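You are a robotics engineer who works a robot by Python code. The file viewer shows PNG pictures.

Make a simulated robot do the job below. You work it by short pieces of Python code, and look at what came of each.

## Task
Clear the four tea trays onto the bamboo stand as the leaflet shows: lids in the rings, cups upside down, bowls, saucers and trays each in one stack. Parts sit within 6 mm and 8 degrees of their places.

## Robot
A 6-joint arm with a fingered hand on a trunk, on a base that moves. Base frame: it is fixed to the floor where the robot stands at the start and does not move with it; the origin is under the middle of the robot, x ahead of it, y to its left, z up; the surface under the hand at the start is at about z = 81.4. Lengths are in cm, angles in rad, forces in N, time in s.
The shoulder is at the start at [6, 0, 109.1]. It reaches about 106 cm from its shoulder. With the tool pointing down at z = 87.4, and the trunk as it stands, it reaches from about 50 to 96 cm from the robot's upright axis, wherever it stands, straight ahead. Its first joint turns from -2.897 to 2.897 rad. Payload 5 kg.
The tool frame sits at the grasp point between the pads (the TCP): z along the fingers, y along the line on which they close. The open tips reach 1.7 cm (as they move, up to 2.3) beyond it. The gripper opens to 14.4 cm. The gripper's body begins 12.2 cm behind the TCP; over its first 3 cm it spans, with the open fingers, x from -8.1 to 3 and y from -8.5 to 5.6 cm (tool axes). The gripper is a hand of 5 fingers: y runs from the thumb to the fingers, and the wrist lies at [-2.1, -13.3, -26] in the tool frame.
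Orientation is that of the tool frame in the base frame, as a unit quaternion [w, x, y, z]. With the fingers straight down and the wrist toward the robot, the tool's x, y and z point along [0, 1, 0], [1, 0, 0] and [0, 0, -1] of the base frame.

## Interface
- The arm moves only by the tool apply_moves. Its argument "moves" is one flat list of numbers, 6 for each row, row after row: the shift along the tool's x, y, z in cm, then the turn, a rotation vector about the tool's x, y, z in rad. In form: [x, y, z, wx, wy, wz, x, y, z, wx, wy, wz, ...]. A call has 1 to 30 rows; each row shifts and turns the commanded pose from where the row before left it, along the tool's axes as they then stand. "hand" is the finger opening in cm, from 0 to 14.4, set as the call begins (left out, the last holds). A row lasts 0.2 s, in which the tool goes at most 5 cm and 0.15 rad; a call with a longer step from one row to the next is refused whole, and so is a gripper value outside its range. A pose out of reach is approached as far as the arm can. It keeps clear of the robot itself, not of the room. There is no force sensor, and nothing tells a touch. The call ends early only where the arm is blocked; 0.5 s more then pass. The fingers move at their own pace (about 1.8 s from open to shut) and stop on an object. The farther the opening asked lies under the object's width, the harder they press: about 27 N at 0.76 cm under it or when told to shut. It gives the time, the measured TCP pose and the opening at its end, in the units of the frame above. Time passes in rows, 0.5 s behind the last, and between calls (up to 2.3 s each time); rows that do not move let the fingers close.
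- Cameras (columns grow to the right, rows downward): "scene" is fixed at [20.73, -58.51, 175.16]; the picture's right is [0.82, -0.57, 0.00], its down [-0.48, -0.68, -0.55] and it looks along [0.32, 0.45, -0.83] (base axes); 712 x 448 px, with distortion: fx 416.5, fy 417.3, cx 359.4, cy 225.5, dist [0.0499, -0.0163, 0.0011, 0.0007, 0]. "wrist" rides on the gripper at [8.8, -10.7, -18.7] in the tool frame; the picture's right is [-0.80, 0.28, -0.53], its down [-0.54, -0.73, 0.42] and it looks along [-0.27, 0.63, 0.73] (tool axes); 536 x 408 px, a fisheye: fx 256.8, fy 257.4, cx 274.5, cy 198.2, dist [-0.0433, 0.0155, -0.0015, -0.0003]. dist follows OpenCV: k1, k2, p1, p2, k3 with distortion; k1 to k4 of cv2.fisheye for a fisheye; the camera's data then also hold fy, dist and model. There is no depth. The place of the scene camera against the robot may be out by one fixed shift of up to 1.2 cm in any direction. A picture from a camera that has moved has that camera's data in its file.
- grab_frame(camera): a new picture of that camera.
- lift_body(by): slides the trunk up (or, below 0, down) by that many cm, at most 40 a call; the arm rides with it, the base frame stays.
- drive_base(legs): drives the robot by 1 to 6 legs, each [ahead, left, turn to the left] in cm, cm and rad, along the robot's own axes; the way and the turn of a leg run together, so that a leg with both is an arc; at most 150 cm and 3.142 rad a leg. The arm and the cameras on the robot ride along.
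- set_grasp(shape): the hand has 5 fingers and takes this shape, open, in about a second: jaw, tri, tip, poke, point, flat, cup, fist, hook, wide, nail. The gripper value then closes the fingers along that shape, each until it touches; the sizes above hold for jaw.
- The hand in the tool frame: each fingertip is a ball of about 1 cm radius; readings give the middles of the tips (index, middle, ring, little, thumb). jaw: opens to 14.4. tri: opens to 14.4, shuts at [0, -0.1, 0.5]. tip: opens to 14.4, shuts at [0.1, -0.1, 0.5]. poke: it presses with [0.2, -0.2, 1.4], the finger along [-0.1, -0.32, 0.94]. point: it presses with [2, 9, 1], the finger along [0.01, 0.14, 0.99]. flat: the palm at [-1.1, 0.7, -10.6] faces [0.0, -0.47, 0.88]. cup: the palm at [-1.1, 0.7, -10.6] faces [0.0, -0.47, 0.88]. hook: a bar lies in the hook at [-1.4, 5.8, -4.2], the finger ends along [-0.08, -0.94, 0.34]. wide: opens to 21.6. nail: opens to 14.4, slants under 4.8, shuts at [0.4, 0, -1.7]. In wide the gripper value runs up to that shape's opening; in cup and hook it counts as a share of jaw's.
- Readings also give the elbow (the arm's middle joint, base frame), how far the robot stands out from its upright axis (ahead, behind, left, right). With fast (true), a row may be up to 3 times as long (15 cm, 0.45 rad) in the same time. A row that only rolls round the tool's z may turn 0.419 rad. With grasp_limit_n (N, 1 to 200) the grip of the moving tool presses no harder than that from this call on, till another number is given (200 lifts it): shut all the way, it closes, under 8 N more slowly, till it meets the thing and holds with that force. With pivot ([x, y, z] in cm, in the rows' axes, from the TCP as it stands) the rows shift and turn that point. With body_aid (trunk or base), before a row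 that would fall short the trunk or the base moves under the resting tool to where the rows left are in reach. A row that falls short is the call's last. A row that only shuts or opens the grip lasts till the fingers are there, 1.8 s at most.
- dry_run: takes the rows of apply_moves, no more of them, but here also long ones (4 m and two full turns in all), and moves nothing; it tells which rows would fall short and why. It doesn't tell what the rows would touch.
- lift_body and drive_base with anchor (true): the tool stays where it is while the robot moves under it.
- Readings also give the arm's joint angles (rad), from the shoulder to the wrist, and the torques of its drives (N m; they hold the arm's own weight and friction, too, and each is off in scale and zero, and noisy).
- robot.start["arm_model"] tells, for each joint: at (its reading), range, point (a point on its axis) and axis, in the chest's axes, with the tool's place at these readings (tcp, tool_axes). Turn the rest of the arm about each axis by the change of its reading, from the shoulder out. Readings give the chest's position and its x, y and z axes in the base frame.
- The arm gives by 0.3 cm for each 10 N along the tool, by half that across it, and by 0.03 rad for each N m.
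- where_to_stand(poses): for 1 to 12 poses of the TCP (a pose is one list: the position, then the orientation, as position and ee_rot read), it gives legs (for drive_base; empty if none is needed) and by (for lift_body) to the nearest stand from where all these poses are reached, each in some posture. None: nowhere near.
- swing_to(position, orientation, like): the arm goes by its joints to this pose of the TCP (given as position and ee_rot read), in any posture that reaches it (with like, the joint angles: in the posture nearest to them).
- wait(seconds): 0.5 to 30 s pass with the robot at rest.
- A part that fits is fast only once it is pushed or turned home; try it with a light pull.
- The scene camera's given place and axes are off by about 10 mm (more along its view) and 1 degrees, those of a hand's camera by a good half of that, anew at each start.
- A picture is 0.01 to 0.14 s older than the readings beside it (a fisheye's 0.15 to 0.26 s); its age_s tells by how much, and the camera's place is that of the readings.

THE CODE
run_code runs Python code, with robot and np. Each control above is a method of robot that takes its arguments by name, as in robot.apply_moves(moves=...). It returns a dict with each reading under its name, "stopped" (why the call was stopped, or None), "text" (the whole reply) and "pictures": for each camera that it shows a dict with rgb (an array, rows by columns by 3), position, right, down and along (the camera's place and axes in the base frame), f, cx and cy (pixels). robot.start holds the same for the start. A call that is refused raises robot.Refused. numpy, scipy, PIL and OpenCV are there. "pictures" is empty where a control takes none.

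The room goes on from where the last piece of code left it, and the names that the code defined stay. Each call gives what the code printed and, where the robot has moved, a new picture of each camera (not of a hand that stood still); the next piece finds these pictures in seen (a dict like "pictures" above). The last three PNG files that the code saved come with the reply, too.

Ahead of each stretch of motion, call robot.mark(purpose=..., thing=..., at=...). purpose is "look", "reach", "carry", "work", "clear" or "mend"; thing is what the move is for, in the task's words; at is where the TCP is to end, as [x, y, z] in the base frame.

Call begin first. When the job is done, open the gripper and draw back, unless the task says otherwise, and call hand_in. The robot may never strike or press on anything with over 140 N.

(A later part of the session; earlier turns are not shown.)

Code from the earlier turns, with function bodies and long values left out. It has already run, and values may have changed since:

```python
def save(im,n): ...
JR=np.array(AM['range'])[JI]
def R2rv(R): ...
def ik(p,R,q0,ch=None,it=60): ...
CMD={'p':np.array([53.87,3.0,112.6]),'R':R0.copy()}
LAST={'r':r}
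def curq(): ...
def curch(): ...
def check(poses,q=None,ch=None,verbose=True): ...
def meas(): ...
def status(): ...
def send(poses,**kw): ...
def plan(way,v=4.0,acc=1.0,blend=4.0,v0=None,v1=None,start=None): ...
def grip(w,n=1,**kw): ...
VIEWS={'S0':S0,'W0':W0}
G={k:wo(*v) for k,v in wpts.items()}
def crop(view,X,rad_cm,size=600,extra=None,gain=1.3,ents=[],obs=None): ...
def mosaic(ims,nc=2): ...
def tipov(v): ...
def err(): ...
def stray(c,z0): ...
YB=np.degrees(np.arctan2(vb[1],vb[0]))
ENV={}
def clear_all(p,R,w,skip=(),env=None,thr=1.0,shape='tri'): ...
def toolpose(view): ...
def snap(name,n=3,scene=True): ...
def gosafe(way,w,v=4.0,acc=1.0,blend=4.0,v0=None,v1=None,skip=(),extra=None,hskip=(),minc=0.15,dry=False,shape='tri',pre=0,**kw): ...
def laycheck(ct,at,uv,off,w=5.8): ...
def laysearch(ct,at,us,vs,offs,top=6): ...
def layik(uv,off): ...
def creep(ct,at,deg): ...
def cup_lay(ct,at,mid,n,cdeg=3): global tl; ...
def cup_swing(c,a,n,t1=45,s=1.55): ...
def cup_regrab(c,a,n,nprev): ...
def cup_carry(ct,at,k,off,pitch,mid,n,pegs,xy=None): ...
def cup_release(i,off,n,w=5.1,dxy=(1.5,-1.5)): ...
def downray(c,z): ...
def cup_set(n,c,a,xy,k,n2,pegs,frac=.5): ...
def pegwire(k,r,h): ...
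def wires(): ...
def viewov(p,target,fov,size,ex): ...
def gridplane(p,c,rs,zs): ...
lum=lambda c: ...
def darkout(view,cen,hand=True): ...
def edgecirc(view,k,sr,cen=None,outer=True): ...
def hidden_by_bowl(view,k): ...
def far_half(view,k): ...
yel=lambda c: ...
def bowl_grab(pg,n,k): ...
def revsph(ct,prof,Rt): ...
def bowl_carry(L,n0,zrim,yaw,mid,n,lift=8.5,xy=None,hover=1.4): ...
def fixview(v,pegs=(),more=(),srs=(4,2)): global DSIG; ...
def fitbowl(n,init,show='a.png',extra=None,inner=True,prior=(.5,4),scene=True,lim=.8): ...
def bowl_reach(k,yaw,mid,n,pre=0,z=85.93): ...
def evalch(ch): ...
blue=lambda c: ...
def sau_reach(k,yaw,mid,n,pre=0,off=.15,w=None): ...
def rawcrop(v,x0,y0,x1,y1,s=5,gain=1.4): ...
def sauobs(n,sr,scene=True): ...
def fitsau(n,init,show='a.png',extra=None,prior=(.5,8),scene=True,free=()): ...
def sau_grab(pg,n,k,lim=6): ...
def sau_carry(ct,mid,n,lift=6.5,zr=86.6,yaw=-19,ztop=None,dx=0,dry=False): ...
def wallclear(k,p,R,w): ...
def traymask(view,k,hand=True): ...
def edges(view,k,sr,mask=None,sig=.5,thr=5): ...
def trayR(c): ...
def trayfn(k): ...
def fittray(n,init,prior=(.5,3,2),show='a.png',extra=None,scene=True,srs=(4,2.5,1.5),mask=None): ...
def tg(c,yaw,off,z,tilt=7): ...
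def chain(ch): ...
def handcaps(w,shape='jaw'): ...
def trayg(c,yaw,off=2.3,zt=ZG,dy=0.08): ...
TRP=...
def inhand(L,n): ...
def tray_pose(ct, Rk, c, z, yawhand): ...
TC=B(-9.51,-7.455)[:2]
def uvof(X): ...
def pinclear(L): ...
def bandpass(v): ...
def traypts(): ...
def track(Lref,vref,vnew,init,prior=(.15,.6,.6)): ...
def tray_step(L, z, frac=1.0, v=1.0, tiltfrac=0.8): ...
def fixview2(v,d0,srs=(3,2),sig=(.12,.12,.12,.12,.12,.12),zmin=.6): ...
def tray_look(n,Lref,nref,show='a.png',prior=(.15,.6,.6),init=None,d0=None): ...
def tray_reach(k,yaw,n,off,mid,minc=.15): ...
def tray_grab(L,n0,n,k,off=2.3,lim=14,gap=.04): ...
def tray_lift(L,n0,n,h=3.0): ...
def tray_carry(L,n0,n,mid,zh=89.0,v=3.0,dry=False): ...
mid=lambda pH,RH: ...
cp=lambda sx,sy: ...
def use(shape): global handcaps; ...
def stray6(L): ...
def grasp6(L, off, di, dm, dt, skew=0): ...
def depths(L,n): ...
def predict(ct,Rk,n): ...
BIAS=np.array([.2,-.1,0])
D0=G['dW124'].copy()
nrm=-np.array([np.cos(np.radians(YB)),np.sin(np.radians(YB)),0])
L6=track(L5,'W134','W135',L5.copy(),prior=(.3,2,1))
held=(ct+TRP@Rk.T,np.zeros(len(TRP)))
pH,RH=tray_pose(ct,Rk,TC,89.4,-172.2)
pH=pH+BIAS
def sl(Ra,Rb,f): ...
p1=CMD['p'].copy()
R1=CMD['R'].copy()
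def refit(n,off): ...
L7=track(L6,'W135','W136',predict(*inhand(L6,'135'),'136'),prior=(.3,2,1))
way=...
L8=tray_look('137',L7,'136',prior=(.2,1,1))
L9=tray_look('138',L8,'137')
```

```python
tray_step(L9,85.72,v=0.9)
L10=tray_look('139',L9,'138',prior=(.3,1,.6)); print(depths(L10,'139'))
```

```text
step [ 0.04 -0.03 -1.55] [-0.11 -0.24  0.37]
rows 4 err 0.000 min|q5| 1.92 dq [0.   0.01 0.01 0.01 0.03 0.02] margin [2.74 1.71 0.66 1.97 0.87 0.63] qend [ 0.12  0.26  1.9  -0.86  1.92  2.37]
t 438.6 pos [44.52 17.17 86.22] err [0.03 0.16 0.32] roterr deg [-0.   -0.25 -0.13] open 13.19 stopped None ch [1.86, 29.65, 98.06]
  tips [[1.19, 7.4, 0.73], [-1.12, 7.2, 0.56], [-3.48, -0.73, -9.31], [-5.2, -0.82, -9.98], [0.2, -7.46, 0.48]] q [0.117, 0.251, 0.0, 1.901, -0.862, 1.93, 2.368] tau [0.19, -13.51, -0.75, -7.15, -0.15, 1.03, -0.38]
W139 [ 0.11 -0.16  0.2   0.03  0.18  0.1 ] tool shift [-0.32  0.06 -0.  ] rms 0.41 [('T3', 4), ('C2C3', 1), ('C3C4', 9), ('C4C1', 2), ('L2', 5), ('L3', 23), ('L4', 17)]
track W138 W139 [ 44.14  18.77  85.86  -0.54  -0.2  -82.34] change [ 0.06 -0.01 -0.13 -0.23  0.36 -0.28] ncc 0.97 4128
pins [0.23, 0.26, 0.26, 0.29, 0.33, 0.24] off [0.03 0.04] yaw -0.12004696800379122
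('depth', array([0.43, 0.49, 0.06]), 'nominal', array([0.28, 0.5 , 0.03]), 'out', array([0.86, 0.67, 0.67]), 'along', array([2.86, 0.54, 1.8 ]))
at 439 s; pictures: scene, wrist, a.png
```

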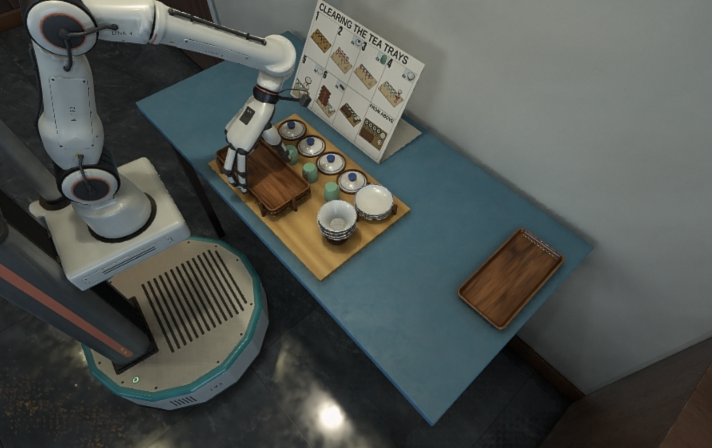

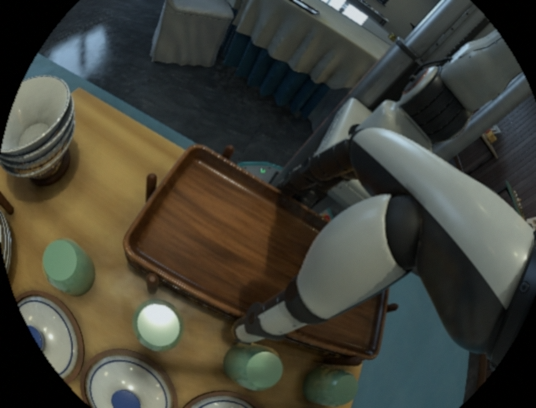

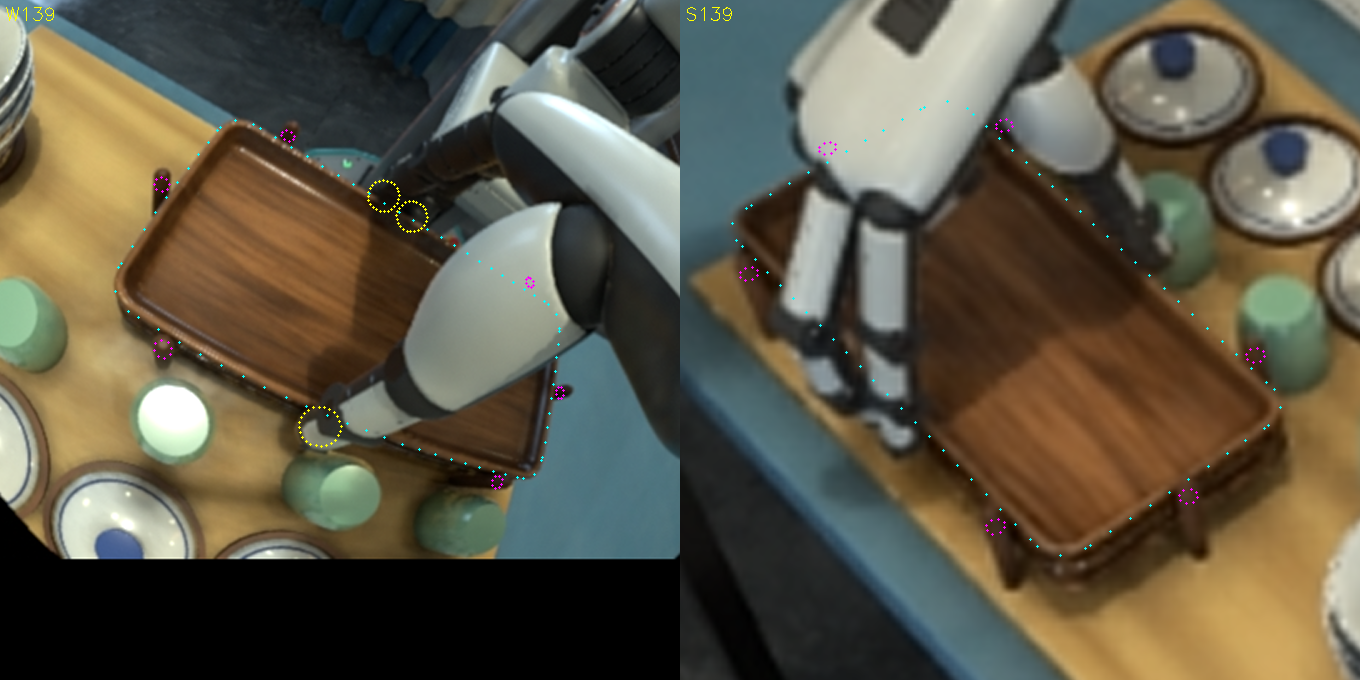

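```python
robot.mark(purpose='clear',thing='tea tray',at=[44.4,17.0,89.3])
send([(CMD['p']+[0,0,.2],CMD['R'].copy())]*3,hand=14.4)
L11=tray_look('140',L10,'139',prior=(.3,1,.6),init=L10.copy()); print(depths(L11,'140'))
```

```text
t 439.6 pos [44.55 17.17 86.18] err [0.06 0.16 0.08] roterr deg [ 0.14  0.09 -0.07] open 14.01 stopped None ch [1.89, 29.64, 98.04]
  tips [[1.15, 7.69, 0.67], [-1.17, 8.19, 0.67], [-3.49, -1.01, -9.03], [-5.3, -0.92, -9.77], [0.09, -8.13, 0.41]] q [0.119, 0.257, 0.0, 1.895, -0.866, 1.939, 2.36] tau [1.15, -16.1, -0.5, -8.88, -0.56, 1.48, -0.13]
W140 [ 0.07 -0.12  0.23 -0.03  0.16  0.14] tool shift [-0.26  0.06 -0.07] rms 0.43 [('T3', 4), ('C2C3', 1), ('C3C4', 9), ('C4C1', 2), ('L2', 6), ('L3', 23), ('L4', 16)]
track W139 W140 [ 44.14  18.75  85.85  -0.47  -0.26 -82.3 ] change [ 0.   -0.02 -0.    0.07 -0.06  0.04] ncc 0.98 4126
pins [0.23, 0.25, 0.24, 0.3, 0.32, 0.26] off [0.03 0.02] yaw -0.07600566038922807
('depth', array([0.4 , 0.63, 0.11]), 'nominal', array([0.3 , 0.52, 0.14]), 'out', array([1.09, 1.59, 1.41]), 'along', array([2.79, 0.48, 1.66]))
at 440 s; pictures: scene, wrist, a.png
```

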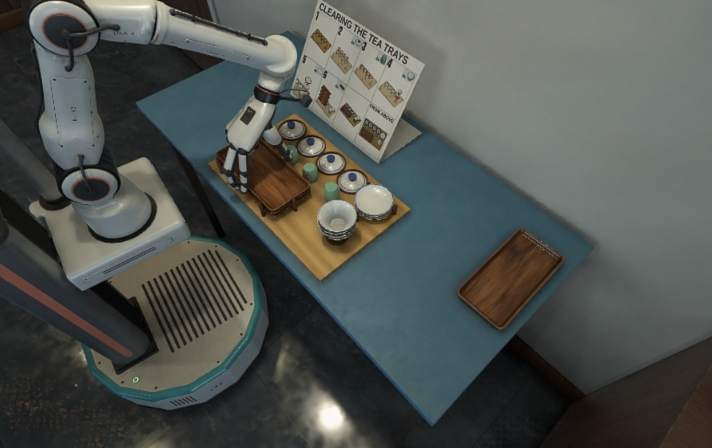

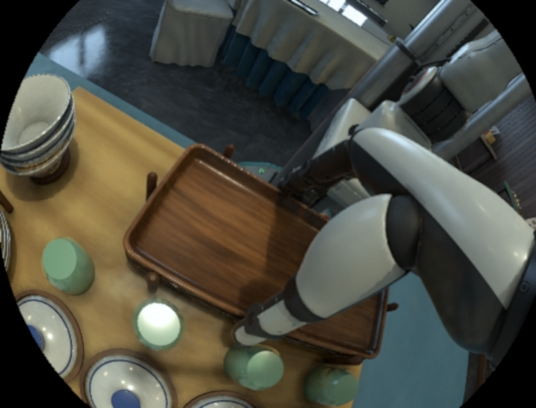

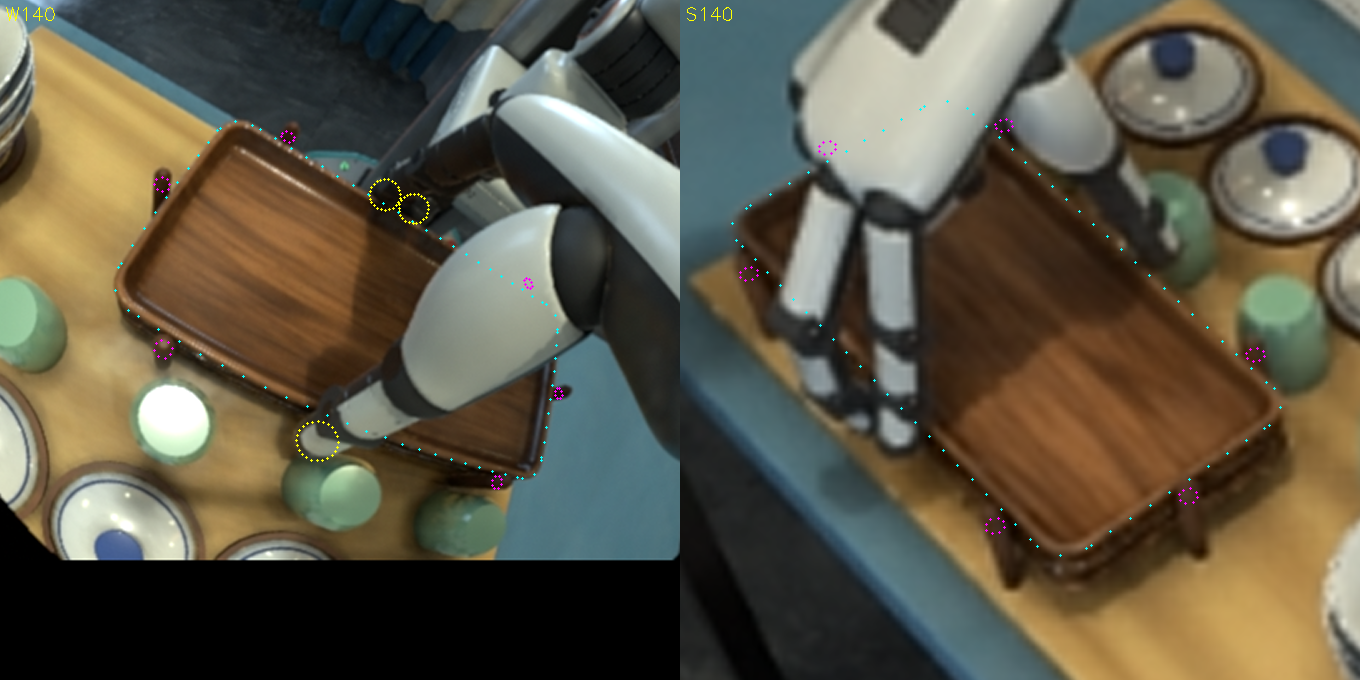

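```python
ENV['ts3']=stray(np.r_[TC,YB-90],84.15)
LC=np.r_[G['yC'][:2],81.73,0,0,G['yC'][2]]
pC,RC,_=grasp6(LC,1.3,.32,.52,.45); print(pC)
ctc=RC.T@(LC[:3]-pC); Rkc=RC.T@trayR(LC); pS,RS=tray_pose(ctc,Rkc,TC,87.2,-172.2); print(pS,clear_all(pS,RS,14.4,skip=('ts3',)))
print(curch())
```

```text
[ 81.06 -42.05  81.79]
[44.25 17.48 87.26] [(0.45, 'cup2', 'thumb')]
[ 1.89 29.64 98.04]
at 440 s; pictures: none, as the robot has not moved
```

```python
q0=curq()
for ch in [(3,4,104),(3,4,98),(3,0,98),(3,-4,98),(3,-4,102),(3,0,102),(3.5,-8,100)]:
    ch=np.array(ch,float)
    qs,e1,_=ik(pS,RS,q0,ch); qh,e3,_=ik(pS+[0,0,9],RS,qs,ch); qc,e2,_=ik(pC,RC,np.array([-0.6,0.8,1.0,-1.1,1.5,1.9]),ch)
    m=lambda q: np.minimum(q-JR[:,0],JR[:,1]-q).min().round(2)
    print(ch,'stack',qs,round(e1,3),m(qs),'high',m(qh),'C',qc,round(e2,3),m(qc))
for n in ['104','108','113']:
    st=VIEWS['W'+n]['state']; print(n,st['chest position'],st['joint angles'],st['robot x, y, heading'] if 'robot x, y, heading' in st else '')
```

```text
[  3.   4. 104.] stack [-0.39  0.4   1.84 -0.53  1.9   2.78] 0.0 0.22 high 0.36 C [ 0.47  1.1   0.78 -0.91  1.02  1.02] 0.0 0.75
[ 3.  4. 98.] stack [-0.39  0.32  1.79 -0.63  2.09  2.7 ] 0.0 0.31 high 0.43 C [ 0.47  1.05  0.74 -0.89  1.13  0.91] 0.0 0.7
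[ 3.  0. 98.] stack [-0.46  0.36  1.73 -0.59  2.11  2.75] 0.0 0.25 high 0.42 C [ 0.42  0.97  0.89 -0.93  1.09  1.02] 0.0 0.85
[ 3. -4. 98.] stack [-0.52  0.41  1.66 -0.57  2.13  2.79] 0.0 0.21 high 0.4 C [ 0.37  0.9   1.   -0.96  1.08  1.11] 0.0 0.96
[  3.  -4. 102.] stack [-0.52  0.46  1.69 -0.5   2.    2.85] 0.0 0.15 high 0.3 C [ 0.37  0.94  1.02 -0.97  1.02  1.18] 0.0 0.99
[  3.   0. 102.] stack [-0.46  0.41  1.76 -0.52  1.98  2.81] 0.0 0.2 high 0.35 C [ 0.42  1.    0.92 -0.94  1.03  1.09] 0.0 0.88
[  3.5  -8.  100. ] stack [-0.59  0.48  1.61 -0.5   2.08  2.87] 0.0 0.13 high 0.29 C [ 0.32  0.86  1.13 -1.    1.04  1.24] 0.0 1.09
104 [3.08, 3.77, 104.06] [0.187, 0.846, 0.0, 1.183, -1.121, 1.271, 1.545] [3.13, 4.07, -0.002]
108 [2.93, 3.92, 104.11] [-0.374, 0.377, 0.0, 1.813, -0.59, 1.995, 2.726] [3.13, 4.07, -0.002]
113 [2.96, 3.75, 104.02] [0.593, 0.833, 0.0, 1.281, -1.087, 1.85, 2.044] [3.13, 4.07, -0.002]
at 440 s; pictures: none, as the robot has not moved
```

```python
robot.mark(purpose='clear',thing='tea tray',at=[44.3,16.5,96.0])
p0=CMD['p'].copy(); R_=CMD['R'].copy(); p1=p0+nrm*.17
poses=[(p1+[0,0,.1],R_),(p1+[0,0,.6],R_)]+plan([(p1+[0,0,4],None,2),(p1+[0,-.5,10],None)],v=2.6,acc=.7,v0=.9,start=(p1+[0,0,.6],R_))
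Q,e,dq,marg=check(poses); print([clear_all(p,R,14.4,thr=.6) for p,R in poses]); print([p for p,R in poses])
```

```text
rows 9 err 0.000 min|q5| 1.93 dq [0.   0.02 0.03 0.05 0.08 0.06] margin [2.73 1.62 0.66 1.79 0.59 0.64] qend [ 0.13  0.15  1.77 -1.07  2.27  2.1 ]
[[(0.55, 'ts3', 'index'), (0.56, 'cup2', 'thumb')], [(0.56, 'ts3', 'middle')], [], [], [], [], [], [], []]
[array([44.32, 16.99, 86.2 ]), array([44.32, 16.99, 86.7 ]), array([44.32, 16.99, 87.32]), array([44.32, 16.99, 88.67]), array([44.32, 16.92, 90.76]), array([44.32, 16.75, 92.94]), array([44.32, 16.62, 94.57]), array([44.32, 16.53, 95.62]), array([44.32, 16.49, 96.1 ])]
at 440 s; pictures: none, as the robot has not moved
```

```python
send(poses)
snap('141',4); fixview2('W141',D0); Lk=fittray('141',L11,prior=(.4,1.5,1.5))
e0=err().copy(); print(LAST['r']['text'])
```

```text
t 441.8 pos [44.34 16.55 96.16] err [0.02 0.06 0.06] roterr deg [ 0.13  0.09 -0.15] open 13.91 stopped None ch [1.88, 29.64, 98.05]
  tips [[1.23, 8.17, 0.45], [-1.17, 8.19, 0.67], [-3.52, -1.04, -7.77], [-5.17, -1.18, -8.8], [-0.01, -8.3, 0.35]] q [0.131, 0.148, 0.0, 1.772, -1.077, 2.281, 2.093] tau [0.57, -14.06, -0.74, -9.21, -0.81, 0.89, -0.08]
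W141 [ 0.11 -0.01  0.4  -0.07  0.21 -0.04] tool shift [-0.32  0.21 -0.23] rms 0.34 [('T3', 6), ('C2C3', 4), ('C3C4', 10), ('C4C1', 6), ('L2', 21), ('L3', 41), ('L4', 33)]
S141 23 rms 0.47; W141 26 rms 0.39; 
tray [ 43.72  18.83  85.65  -1.04  -5.19 -81.12] [0.03 0.04 0.04 0.31 0.45 0.24] in tool [-3.19  0.13 10.01] long axis in tool [ 1.   -0.02  0.07] normal in tool [ 0.07  0.07 -0.99] [('W141', 26), ('S141', 23)]
time: 441.8
position: [44.34, 16.55, 96.16]
ee_rot: [0.03, 0.753, -0.655, 0.045]
opening: 13.91
shape: tri
fingertips: [[1.23, 8.17, 0.45], [-1.17, 8.19, 0.67], [-3.52, -1.04, -7.77], [-5.17, -1.18, -8.8], [-0.01, -8.3, 0.35]]
joint angles: [0.131, 0.148, 0.0, 1.772, -1.077, 2.281, 2.093]
joint torques: [0.57, -14.06, -0.74, -9.21, -0.81, 0.89, -0.08]
elbow: [17.01, 28.51, 132.39]
joints allow a turn about the tool's z of: [1.047, -2.094]
trunk travel left (down, up): [-38.9, 20.1]
robot x, y, heading: [1.71, 29.39, 0.002]
stands out: [61.3, 31.9, 31.9, 31.9]
chest position: [1.88, 29.64, 98.05]
chest axes: [[1.0, 0.0001, -0.0007], [-0.0001, 1.0, -0.0002], [0.0007, 0.0002, 1.0]]
at 442 s; pictures: scene, wrist, a.png
```

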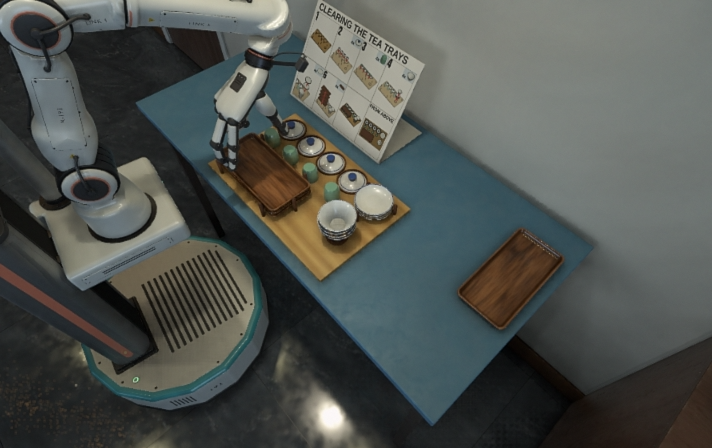

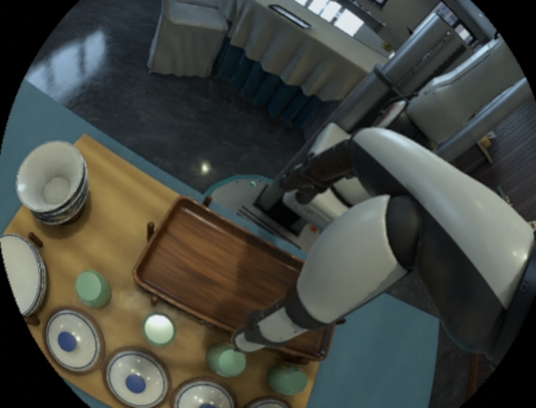

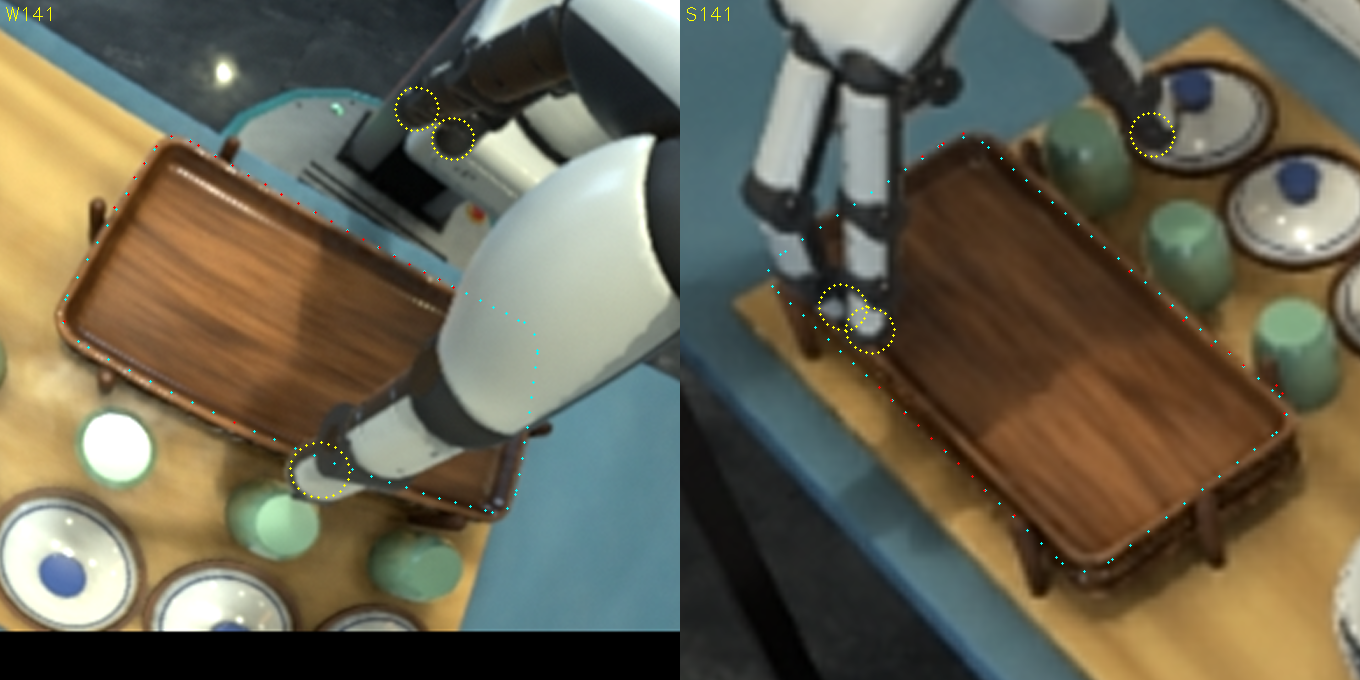

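```python
Lk=track(L11,'W140','W141',L11.copy(),prior=(.4,1.5,1)); G['ht']=Lk.copy()
assert np.abs(Lk[:2]-L11[:2]).max()<.35 and np.abs(Lk[3:]-L11[3:]).max()<1.5
robot.mark(purpose='reach',thing='tea tray',at=[float(c) for c in pC])
pb,Rb=meas()
LAST['r']=robot.drive_base(legs=[[1.3,-25.4,0.0]]); print(LAST['r']['text'])
pa,Ra=meas(); print(pa-pb,np.degrees(R2rv(Ra@Rb.T)))
```

```text
track W140 W141 [ 44.15  18.7   85.62  -0.37  -0.49 -82.14] change [ 0.01 -0.05 -0.24  0.1  -0.23  0.16] ncc 0.82 4157
time: 443.7
position: [45.7, -8.85, 96.23]
ee_rot: [0.031, 0.753, -0.655, 0.044]
opening: 13.91
shape: tri
fingertips: [[1.23, 8.17, 0.45], [-1.17, 8.19, 0.67], [-3.52, -1.04, -7.77], [-5.17, -1.18, -8.8], [-0.01, -8.3, 0.35]]
joint angles: [0.129, 0.15, 0.0, 1.772, -1.077, 2.283, 2.094]
joint torques: [0.42, -15.39, -0.68, -9.1, -0.76, 0.64, 0.07]
elbow: [18.39, 3.02, 132.75]
trunk travel left (down, up): [-38.9, 20.1]
robot x, y, heading: [2.95, 4.01, 0.003]
stands out: [61.4, 31.9, 31.9, 31.9]
chest position: [3.23, 4.21, 97.91]
chest axes: [[1.0, 0.0001, -0.0007], [-0.0001, 1.0, -0.0005], [0.0007, 0.0005, 1.0]]
[  1.36 -25.4    0.07] [-0.01  0.16 -0.01]
at 444 s; pictures: scene, wrist
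```

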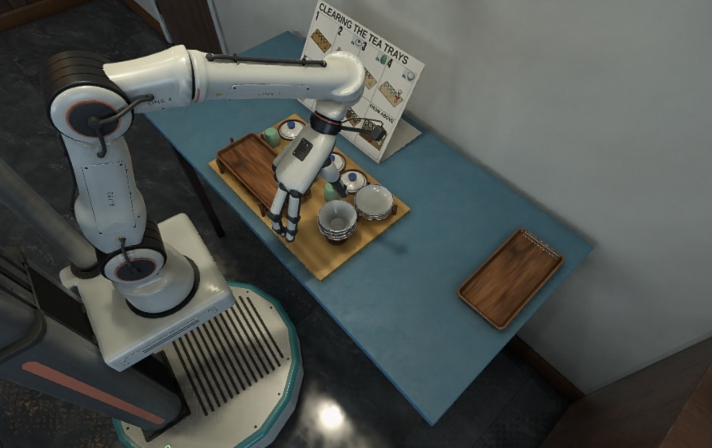

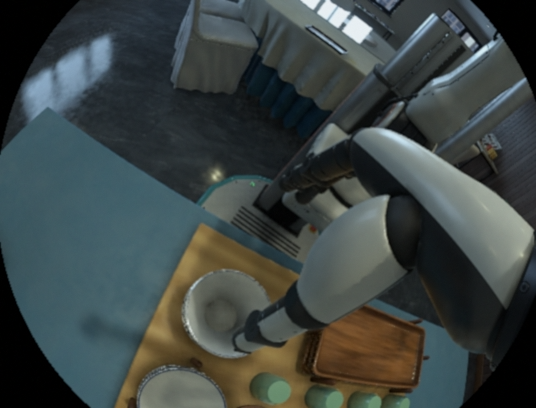

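```python
CMD['p']=CMD['p']+(pa-pb); status()
snap('142',4)
p1=CMD['p'].copy(); R1=CMD['R'].copy()
way=[(np.r_[60,-22,96.0],sl(R1,RC,.42),6),(pC+[-4,3.5,8.5],RC,4),(pC+[0,0,3.0],RC)]
gosafe(way,14.4,v=4.2,acc=.7,minc=1.0)
snap('143',4); G['dW143']=np.array([.08,-.1,.08,-.05,.17,.05])
L=fittray('143',LC,prior=(.5,.4,2))
Lw=fittray('143',L,prior=(.5,.3,2),scene=False,show=None); print(depths(Lw,'143'))
```

```text
t 443.7 pos [45.7  -8.85 96.23] err [0.02 0.06 0.06] roterr deg [ 0.12  0.25 -0.15] open 13.91 stopped None ch [3.23, 4.21, 97.91]
  tips [[1.23, 8.17, 0.45], [-1.17, 8.19, 0.67], [-3.52, -1.04, -7.77], [-5.17, -1.18, -8.8], [-0.01, -8.3, 0.35]] q [0.129, 0.15, 0.0, 1.772, -1.077, 2.283, 2.094] tau [0.42, -15.39, -0.68, -9.1, -0.76, 0.64, 0.07]
rows 19 err 0.000 min|q5| 1.15 dq [0.04 0.09 0.11 0.07 0.13 0.13] margin [2.39 1.03 0.67 1.65 0.58 0.91] qend [ 0.47  1.03  0.7  -0.89  1.18  0.86]
clear [4.39, 4.37, 4.38, 4.8, 5.94, 7.84, 9.31, 9.65, 10.02, 10.7, 9.9, 9.16, 9.42, 8.1, 5.87, 3.99, 2.67, 2.03, 1.83] (1.83, 'yC', 'thumb')
t 448.5 pos [ 80.93 -42.06  84.46] err [-0.13 -0.01 -0.33] roterr deg [ 0.13  0.11 -0.16] open 13.91 stopped None ch [3.42, 4.04, 98.01]
  tips [[1.23, 8.17, 0.45], [-1.17, 8.19, 0.67], [-3.52, -1.04, -7.77], [-5.17, -1.18, -8.8], [-0.01, -8.3, 0.35]] q [0.473, 1.018, 0.0, 0.719, -0.888, 1.176, 0.866] tau [1.2, -33.15, -0.91, -11.99, -1.5, -2.12, -0.18]
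S143 39 rms 0.22; W143 46 rms 0.31; 
tray [ 79.73 -42.3   81.86  -0.09   0.01   8.69] [0.02 0.01 0.03 0.24 0.14 0.09] in tool [-1.36 -0.1   2.53] long axis in tool [ 1.   -0.    0.09] normal in tool [ 0.09  0.01 -1.  ] [('W143', 46), ('S143', 39)]
W143 46 rms 0.09; 
tray [ 79.74 -42.36  81.81  -0.05  -0.09   8.95] [0.02 0.02 0.03 0.23 0.18 0.1 ] in tool [-1.36 -0.04  2.59] long axis in tool [ 1.   -0.    0.08] normal in tool [ 0.08  0.01 -1.  ] [('W143', 46)]
('depth', array([-2.41, -1.99, -2.28]), 'nominal', array([-2.28, -2.09, -2.21]), 'out', array([1.54, 1.55, 1.61]), 'along', array([ 2.36, -0.01,  1.2 ]))
at 449 s; pictures: scene, wrist, a.png
```

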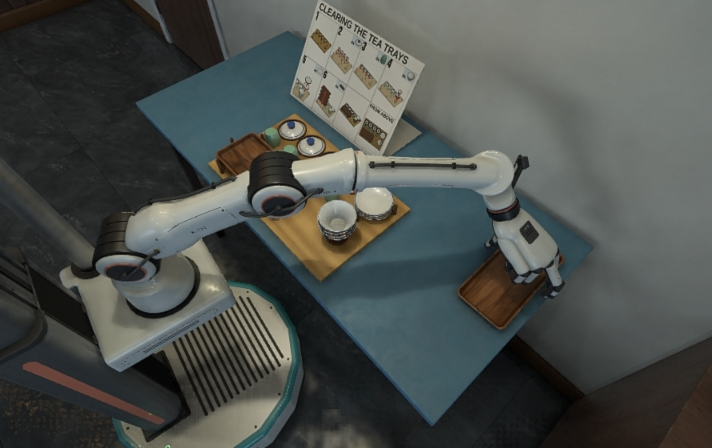

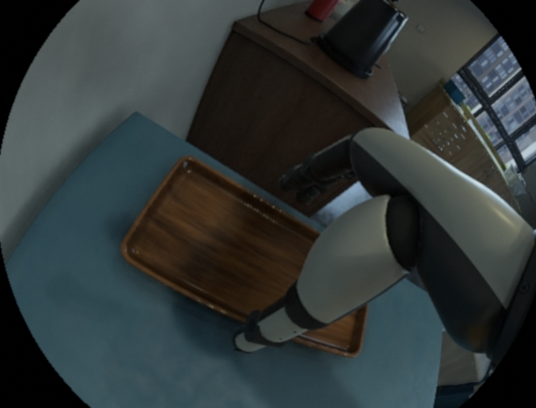

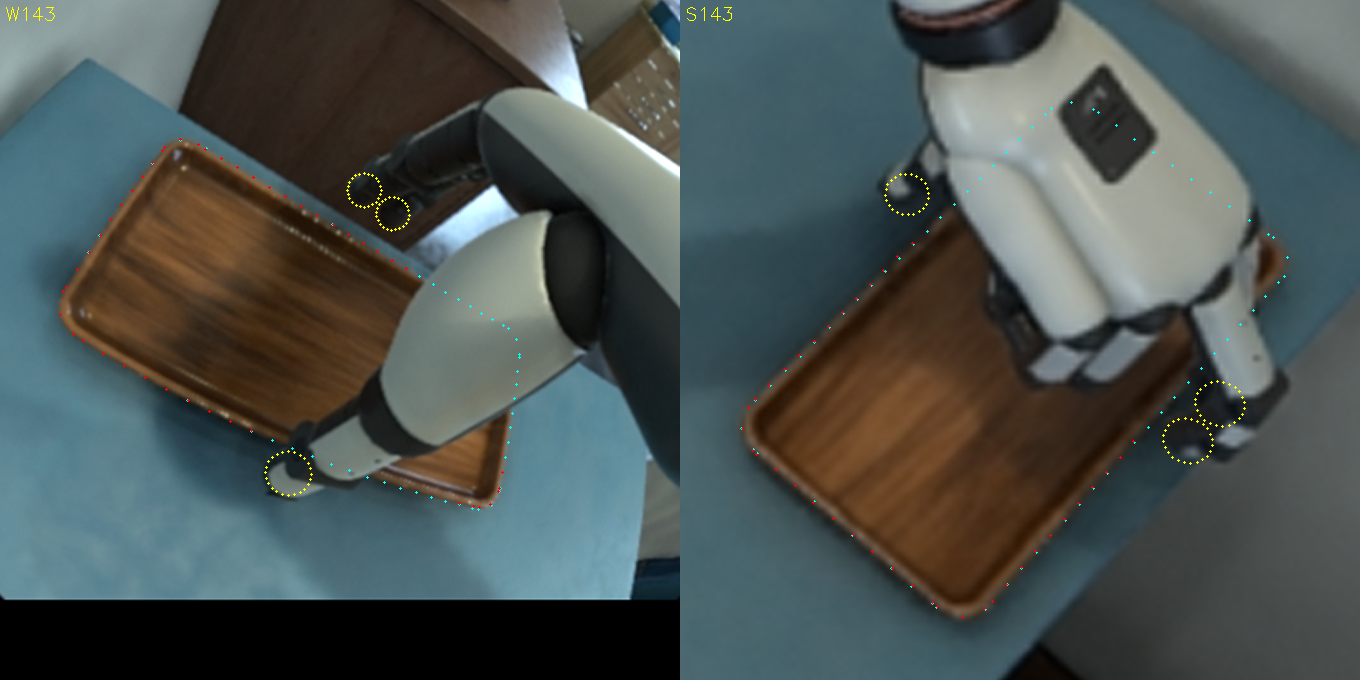

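```python
pm,Rm=toolpose('W143'); L0=Lw.copy()
p,R,_=grasp6(L0,1.3,.34,.54,.5); d=p-pm; dR=R@Rm.T; print(d,np.degrees(R2rv(dR)))
pn=CMD['p']+d; Rn=dR@CMD['R']
gosafe([(pn+[0,0,1.6],Rn,.4),(pn,Rn)],14.4,v=1.3,acc=.45,skip=('yC','table'),minc=0.0)
snap('144',4); G['dW144']=G['dW143'].copy()
L1=track(Lw,'W143','W144',Lw.copy(),prior=(.3,.6,.6)); print(depths(L1,'144'))
L2=fittray('144',L1,prior=(.3,.4,1),scene=False,srs=(2.5,1.5)); print(depths(L2,'144'))
```

```text
[ 0.13  0.02 -2.67] [-0.26 -0.35  0.29]
rows 5 err 0.000 min|q5| 1.10 dq [0.   0.01 0.02 0.   0.02 0.02] margin [2.39 1.04 0.68 1.97 1.69 2.07] qend [ 0.47  1.02  0.78 -0.89  1.1   0.93]
clear [13.5, 13.53, 13.54, 13.54, 13.54] (13.5, 'wall', 'camera')
t 449.8 pos [ 81.05 -42.01  81.91] err [-0.14  0.02 -0.22] roterr deg [0.27 0.23 0.11] open 13.91 stopped None ch [3.42, 4.04, 98.0]
  tips [[1.23, 8.17, 0.45], [-1.17, 8.19, 0.67], [-3.52, -1.04, -7.77], [-5.17, -1.18, -8.8], [-0.01, -8.3, 0.35]] q [0.473, 1.019, 0.0, 0.782, -0.888, 1.098, 0.929] tau [1.52, -33.73, -0.8, -12.06, -1.43, -2.13, -0.04]
track W143 W144 [ 79.73 -42.47  81.61  -0.04  -0.08   8.96] change [-0.01 -0.11 -0.19  0.01  0.01  0.01] ncc 0.92 4289
('depth', array([-0.06,  0.37,  0.15]), 'nominal', array([0.08, 0.28, 0.21]), 'out', array([1.4 , 1.43, 1.74]), 'along', array([2.58, 0.21, 1.27]))
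W144 46 rms 0.13; 
tray [ 79.72 -42.46  81.63   0.1   -0.08   9.  ] [0.02 0.02 0.03 0.26 0.2  0.1 ] in tool [-1.32  0.1   0.17] long axis in tool [1.   0.   0.09] normal in tool [ 0.09  0.01 -1.  ] [('W144', 46)]
('depth', array([-0.06,  0.37,  0.18]), 'nominal', array([0.08, 0.27, 0.25]), 'out', array([1.41, 1.44, 1.74]), 'along', array([2.59, 0.22, 1.29]))
at 450 s; pictures: scene, wrist, a.png
```

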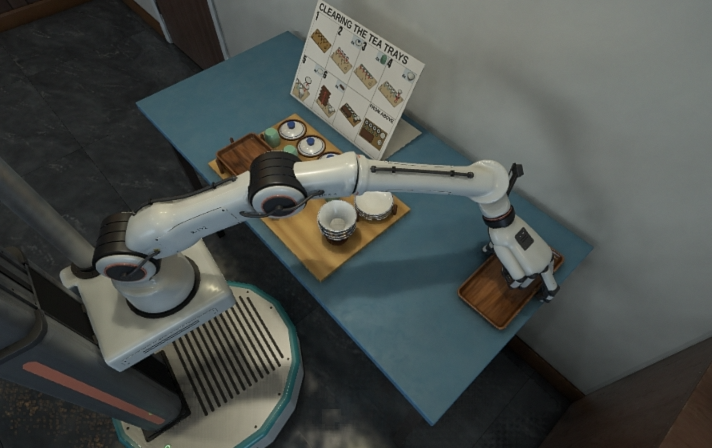

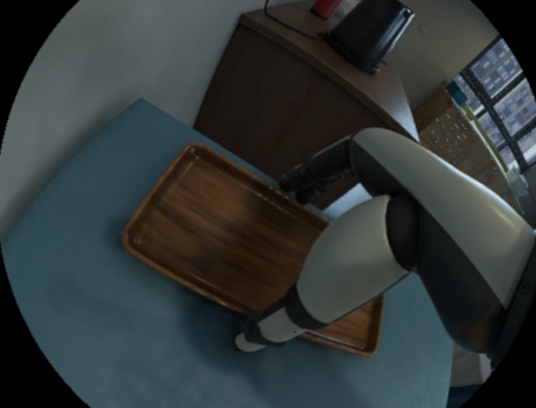

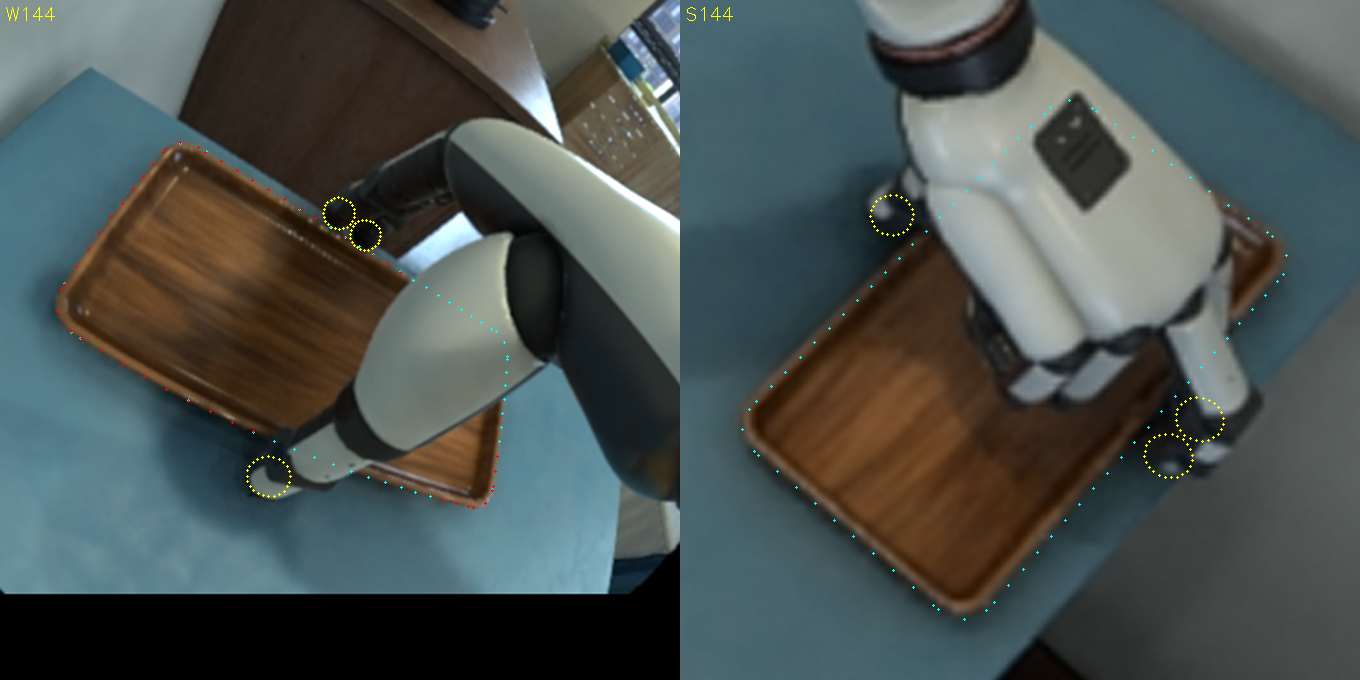

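```python
Lm=(L1+L2)/2; pm,Rm=toolpose('W144')
p,R,_=grasp6(Lm,1.3,.34,.54,.48); d=p-pm; dR=R@Rm.T; print(d,np.degrees(R2rv(dR)))
send([(CMD['p']+d,CMD['R'].copy())])
snap('145',4); G['dW145']=G['dW143'].copy()
L1=track(Lm,'W144','W145',Lm.copy(),prior=(.3,.6,.6)); dd=depths(L1,'145'); print(dd)
if dd[3][0]>.22 and dd[3][1]>.42 and dd[3][2]>.36:
    grip(0.0,4,grasp_limit_n=18)
    snap('146',4); G['dW146']=G['dW143'].copy()
    L3=track(L1,'W145','W146',L1.copy(),prior=(.3,1,1)); print(depths(L3,'146')); G['ht']=L3.copy()
    Lc=L3[:3]; Rk=trayR(L3)
    save(mosaic([crop('W146',Lc+Rk@[1.6,-7.5,-.5],5,680,tipov('W146'),ents=['ht'],gain=2.6),crop('W146',Lc+Rk@[1.6,7.5,-.5],5,680,tipov('W146'),ents=['ht'],gain=2.0)]),'a.png')
```

```text
[-0.01 -0.13 -0.26] [ 0.06 -0.04 -0.23]
t 450.3 pos [ 81.1  -42.18  81.78] err [-0.08 -0.02 -0.09] roterr deg [0.04 0.21 0.1 ] open 13.91 stopped None ch [3.41, 4.04, 98.01]
  tips [[1.23, 8.17, 0.45], [-1.17, 8.19, 0.67], [-3.52, -1.04, -7.77], [-5.17, -1.18, -8.8], [-0.01, -8.3, 0.35]] q [0.475, 1.026, 0.0, 0.775, -0.89, 1.098, 0.929] tau [0.91, -32.93, -0.41, -11.02, -1.29, -1.77, -0.04]
track W144 W145 [ 79.81 -42.63  81.64  -0.02  -0.12   9.  ] change [ 0.09 -0.16  0.02 -0.05 -0.05  0.02] ncc 0.97 4215
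('depth', array([0.06, 0.49, 0.32]), 'nominal', array([0.19, 0.39, 0.38]), 'out', array([1.44, 1.47, 1.71]), 'along', array([2.56, 0.19, 1.26]))
at 450 s; pictures: scene, wrist
```

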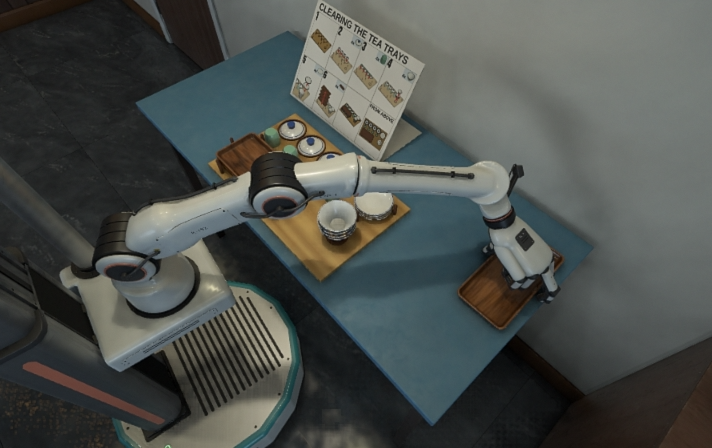

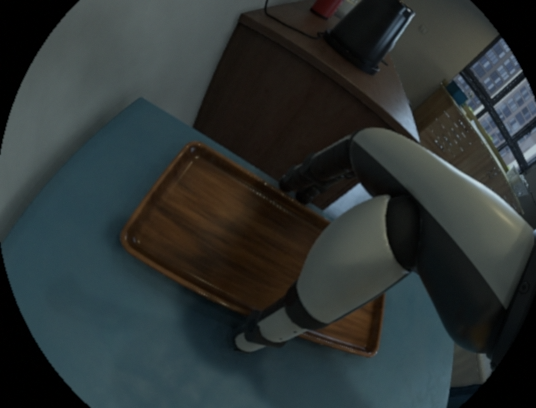

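```python
grip(0.0,4,grasp_limit_n=18)
snap('146',4); G['dW146']=G['dW143'].copy()
L3=track(L1,'W145','W146',L1.copy(),prior=(.3,1,1)); print(depths(L3,'146')); G['ht']=L3.copy()
Lc=L3[:3]; Rk=trayR(L3)
save(mosaic([crop('W146',Lc+Rk@[1.6,-7.5,-.5],5,680,tipov('W146'),ents=['ht'],gain=2.6),crop('W146',Lc+Rk@[1.6,7.5,-.5],5,680,tipov('W146'),ents=['ht'],gain=2.0)]),'a.png')
```

```text
t 451.8 pos [ 81.19 -42.34  81.75] err [ 0.01 -0.18 -0.12] roterr deg [-0.06  0.2  -0.13] open 12.89 stopped None ch [3.4, 4.04, 98.01]
  tips [[1.18, 7.6, 0.64], [-1.28, 7.49, 0.53], [-3.51, -1.01, -8.47], [-5.13, -1.19, -9.4], [0.01, -7.34, 0.5]] q [0.473, 1.026, 0.0, 0.777, -0.895, 1.094, 0.935] tau [0.87, -31.88, -0.92, -11.21, -1.02, -1.46, -0.09]
track W145 W146 [ 79.84 -42.79  81.82   0.08  -0.04   8.77] change [ 0.03 -0.16  0.18  0.1   0.09 -0.24] ncc 0.97 4212
('depth', array([0.4 , 0.5 , 0.65]), 'nominal', array([0.33, 0.53, 0.58]), 'out', array([0.81, 0.71, 0.8 ]), 'along', array([2.57, 0.11, 1.32]))
at 452 s; pictures: scene, wrist, a.png
```

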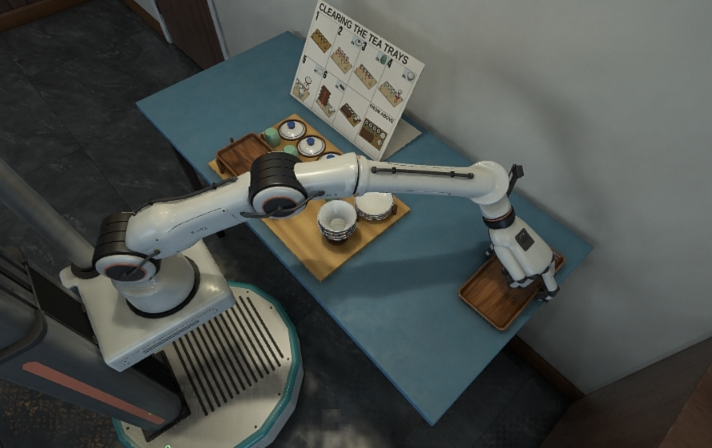

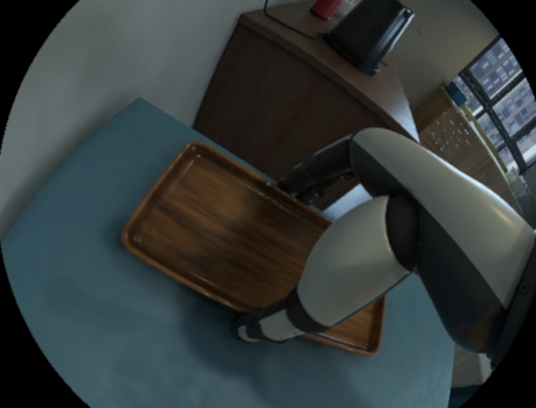

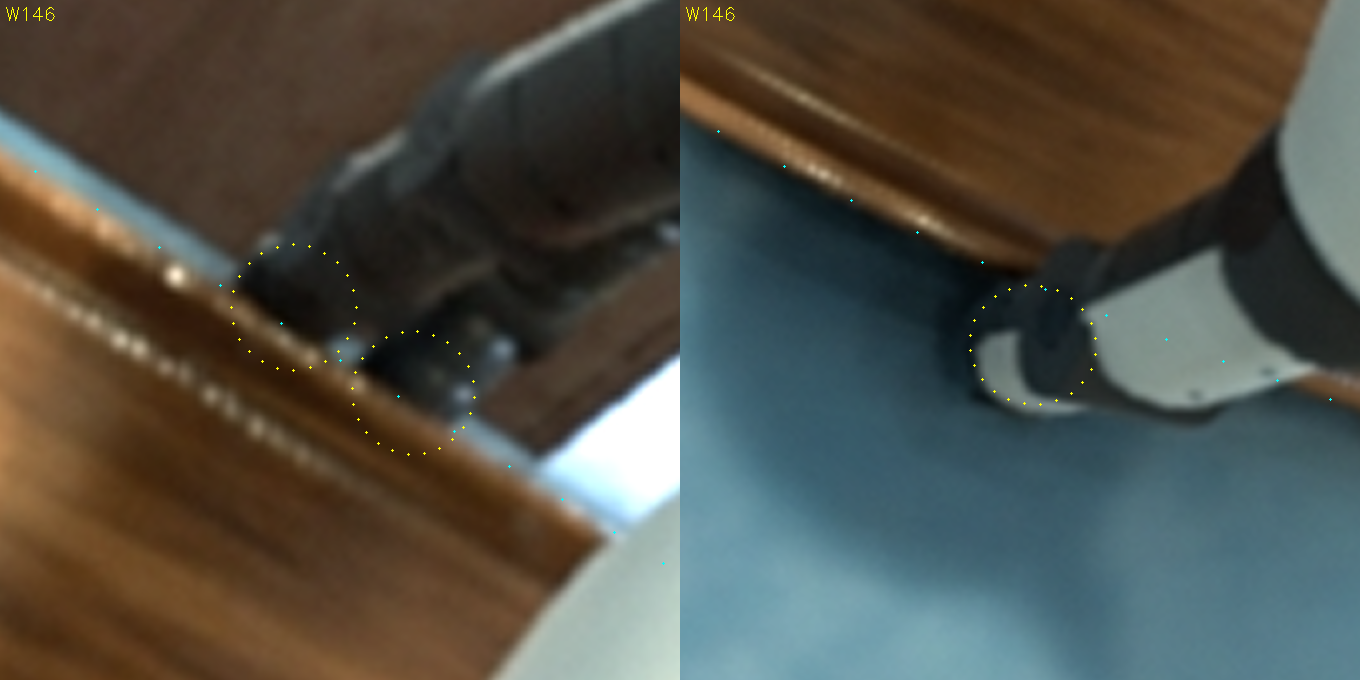

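```python
robot.mark(purpose='carry',thing='tea tray',at=[44.4,17.4,87.3])
send(plan([(CMD['p']+[0,0,3.2],None)],v=1.4,acc=.45)); snap('147',4); G['dW147']=G['dW143'].copy()
L5=track(L3,'W146','W147',predict(*inhand(L3,'146'),'147'),prior=(.3,2,1)); print(depths(L5,'147'))
G['ht']=L5.copy()
save(mosaic([crop('W147',L5[:3],17,680,tipov('W147'),ents=['ht'],gain=1.6),crop('S147',L5[:3],16,680,None,ents=['ht'],gain=1.2)]),'a.png')
ct,Rk=inhand(L5,'147'); print(ct)
held=(ct+TRP@Rk.T,np.zeros(len(TRP)))
ENV.pop('yC',None)
pH,RH=tray_pose(ct,Rk,TC,89.7,-172.2); pH=pH+BIAS; print(pH)
```

```text
t 453.2 pos [ 81.07 -42.15  84.8 ] err [-0.11  0.01 -0.27] roterr deg [0.16 0.22 0.11] open 12.88 stopped None ch [3.42, 4.04, 98.0]
  tips [[1.18, 7.6, 0.64], [-1.25, 7.38, 0.53], [-3.56, -0.69, -9.36], [-5.24, -0.79, -9.92], [-0.01, -7.32, 0.38]] q [0.476, 1.011, 0.0, 0.728, -0.883, 1.161, 0.864] tau [1.05, -34.68, -1.01, -13.16, -1.43, -2.19, -0.14]
track W146 W147 [ 79.72 -42.6   84.85   0.49   0.19   9.1 ] change [-0.03  0.07  0.    0.17  0.31  0.19] ncc 0.96 4189
('depth', array([0.36, 0.48, 0.55]), 'nominal', array([0.29, 0.5 , 0.61]), 'out', array([0.89, 0.67, 0.71]), 'along', array([2.57, 0.14, 1.34]))
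[-1.32  0.06 -0.13]
[44.54 17.33 89.69]
at 453 s; pictures: scene, wrist, a.png
```

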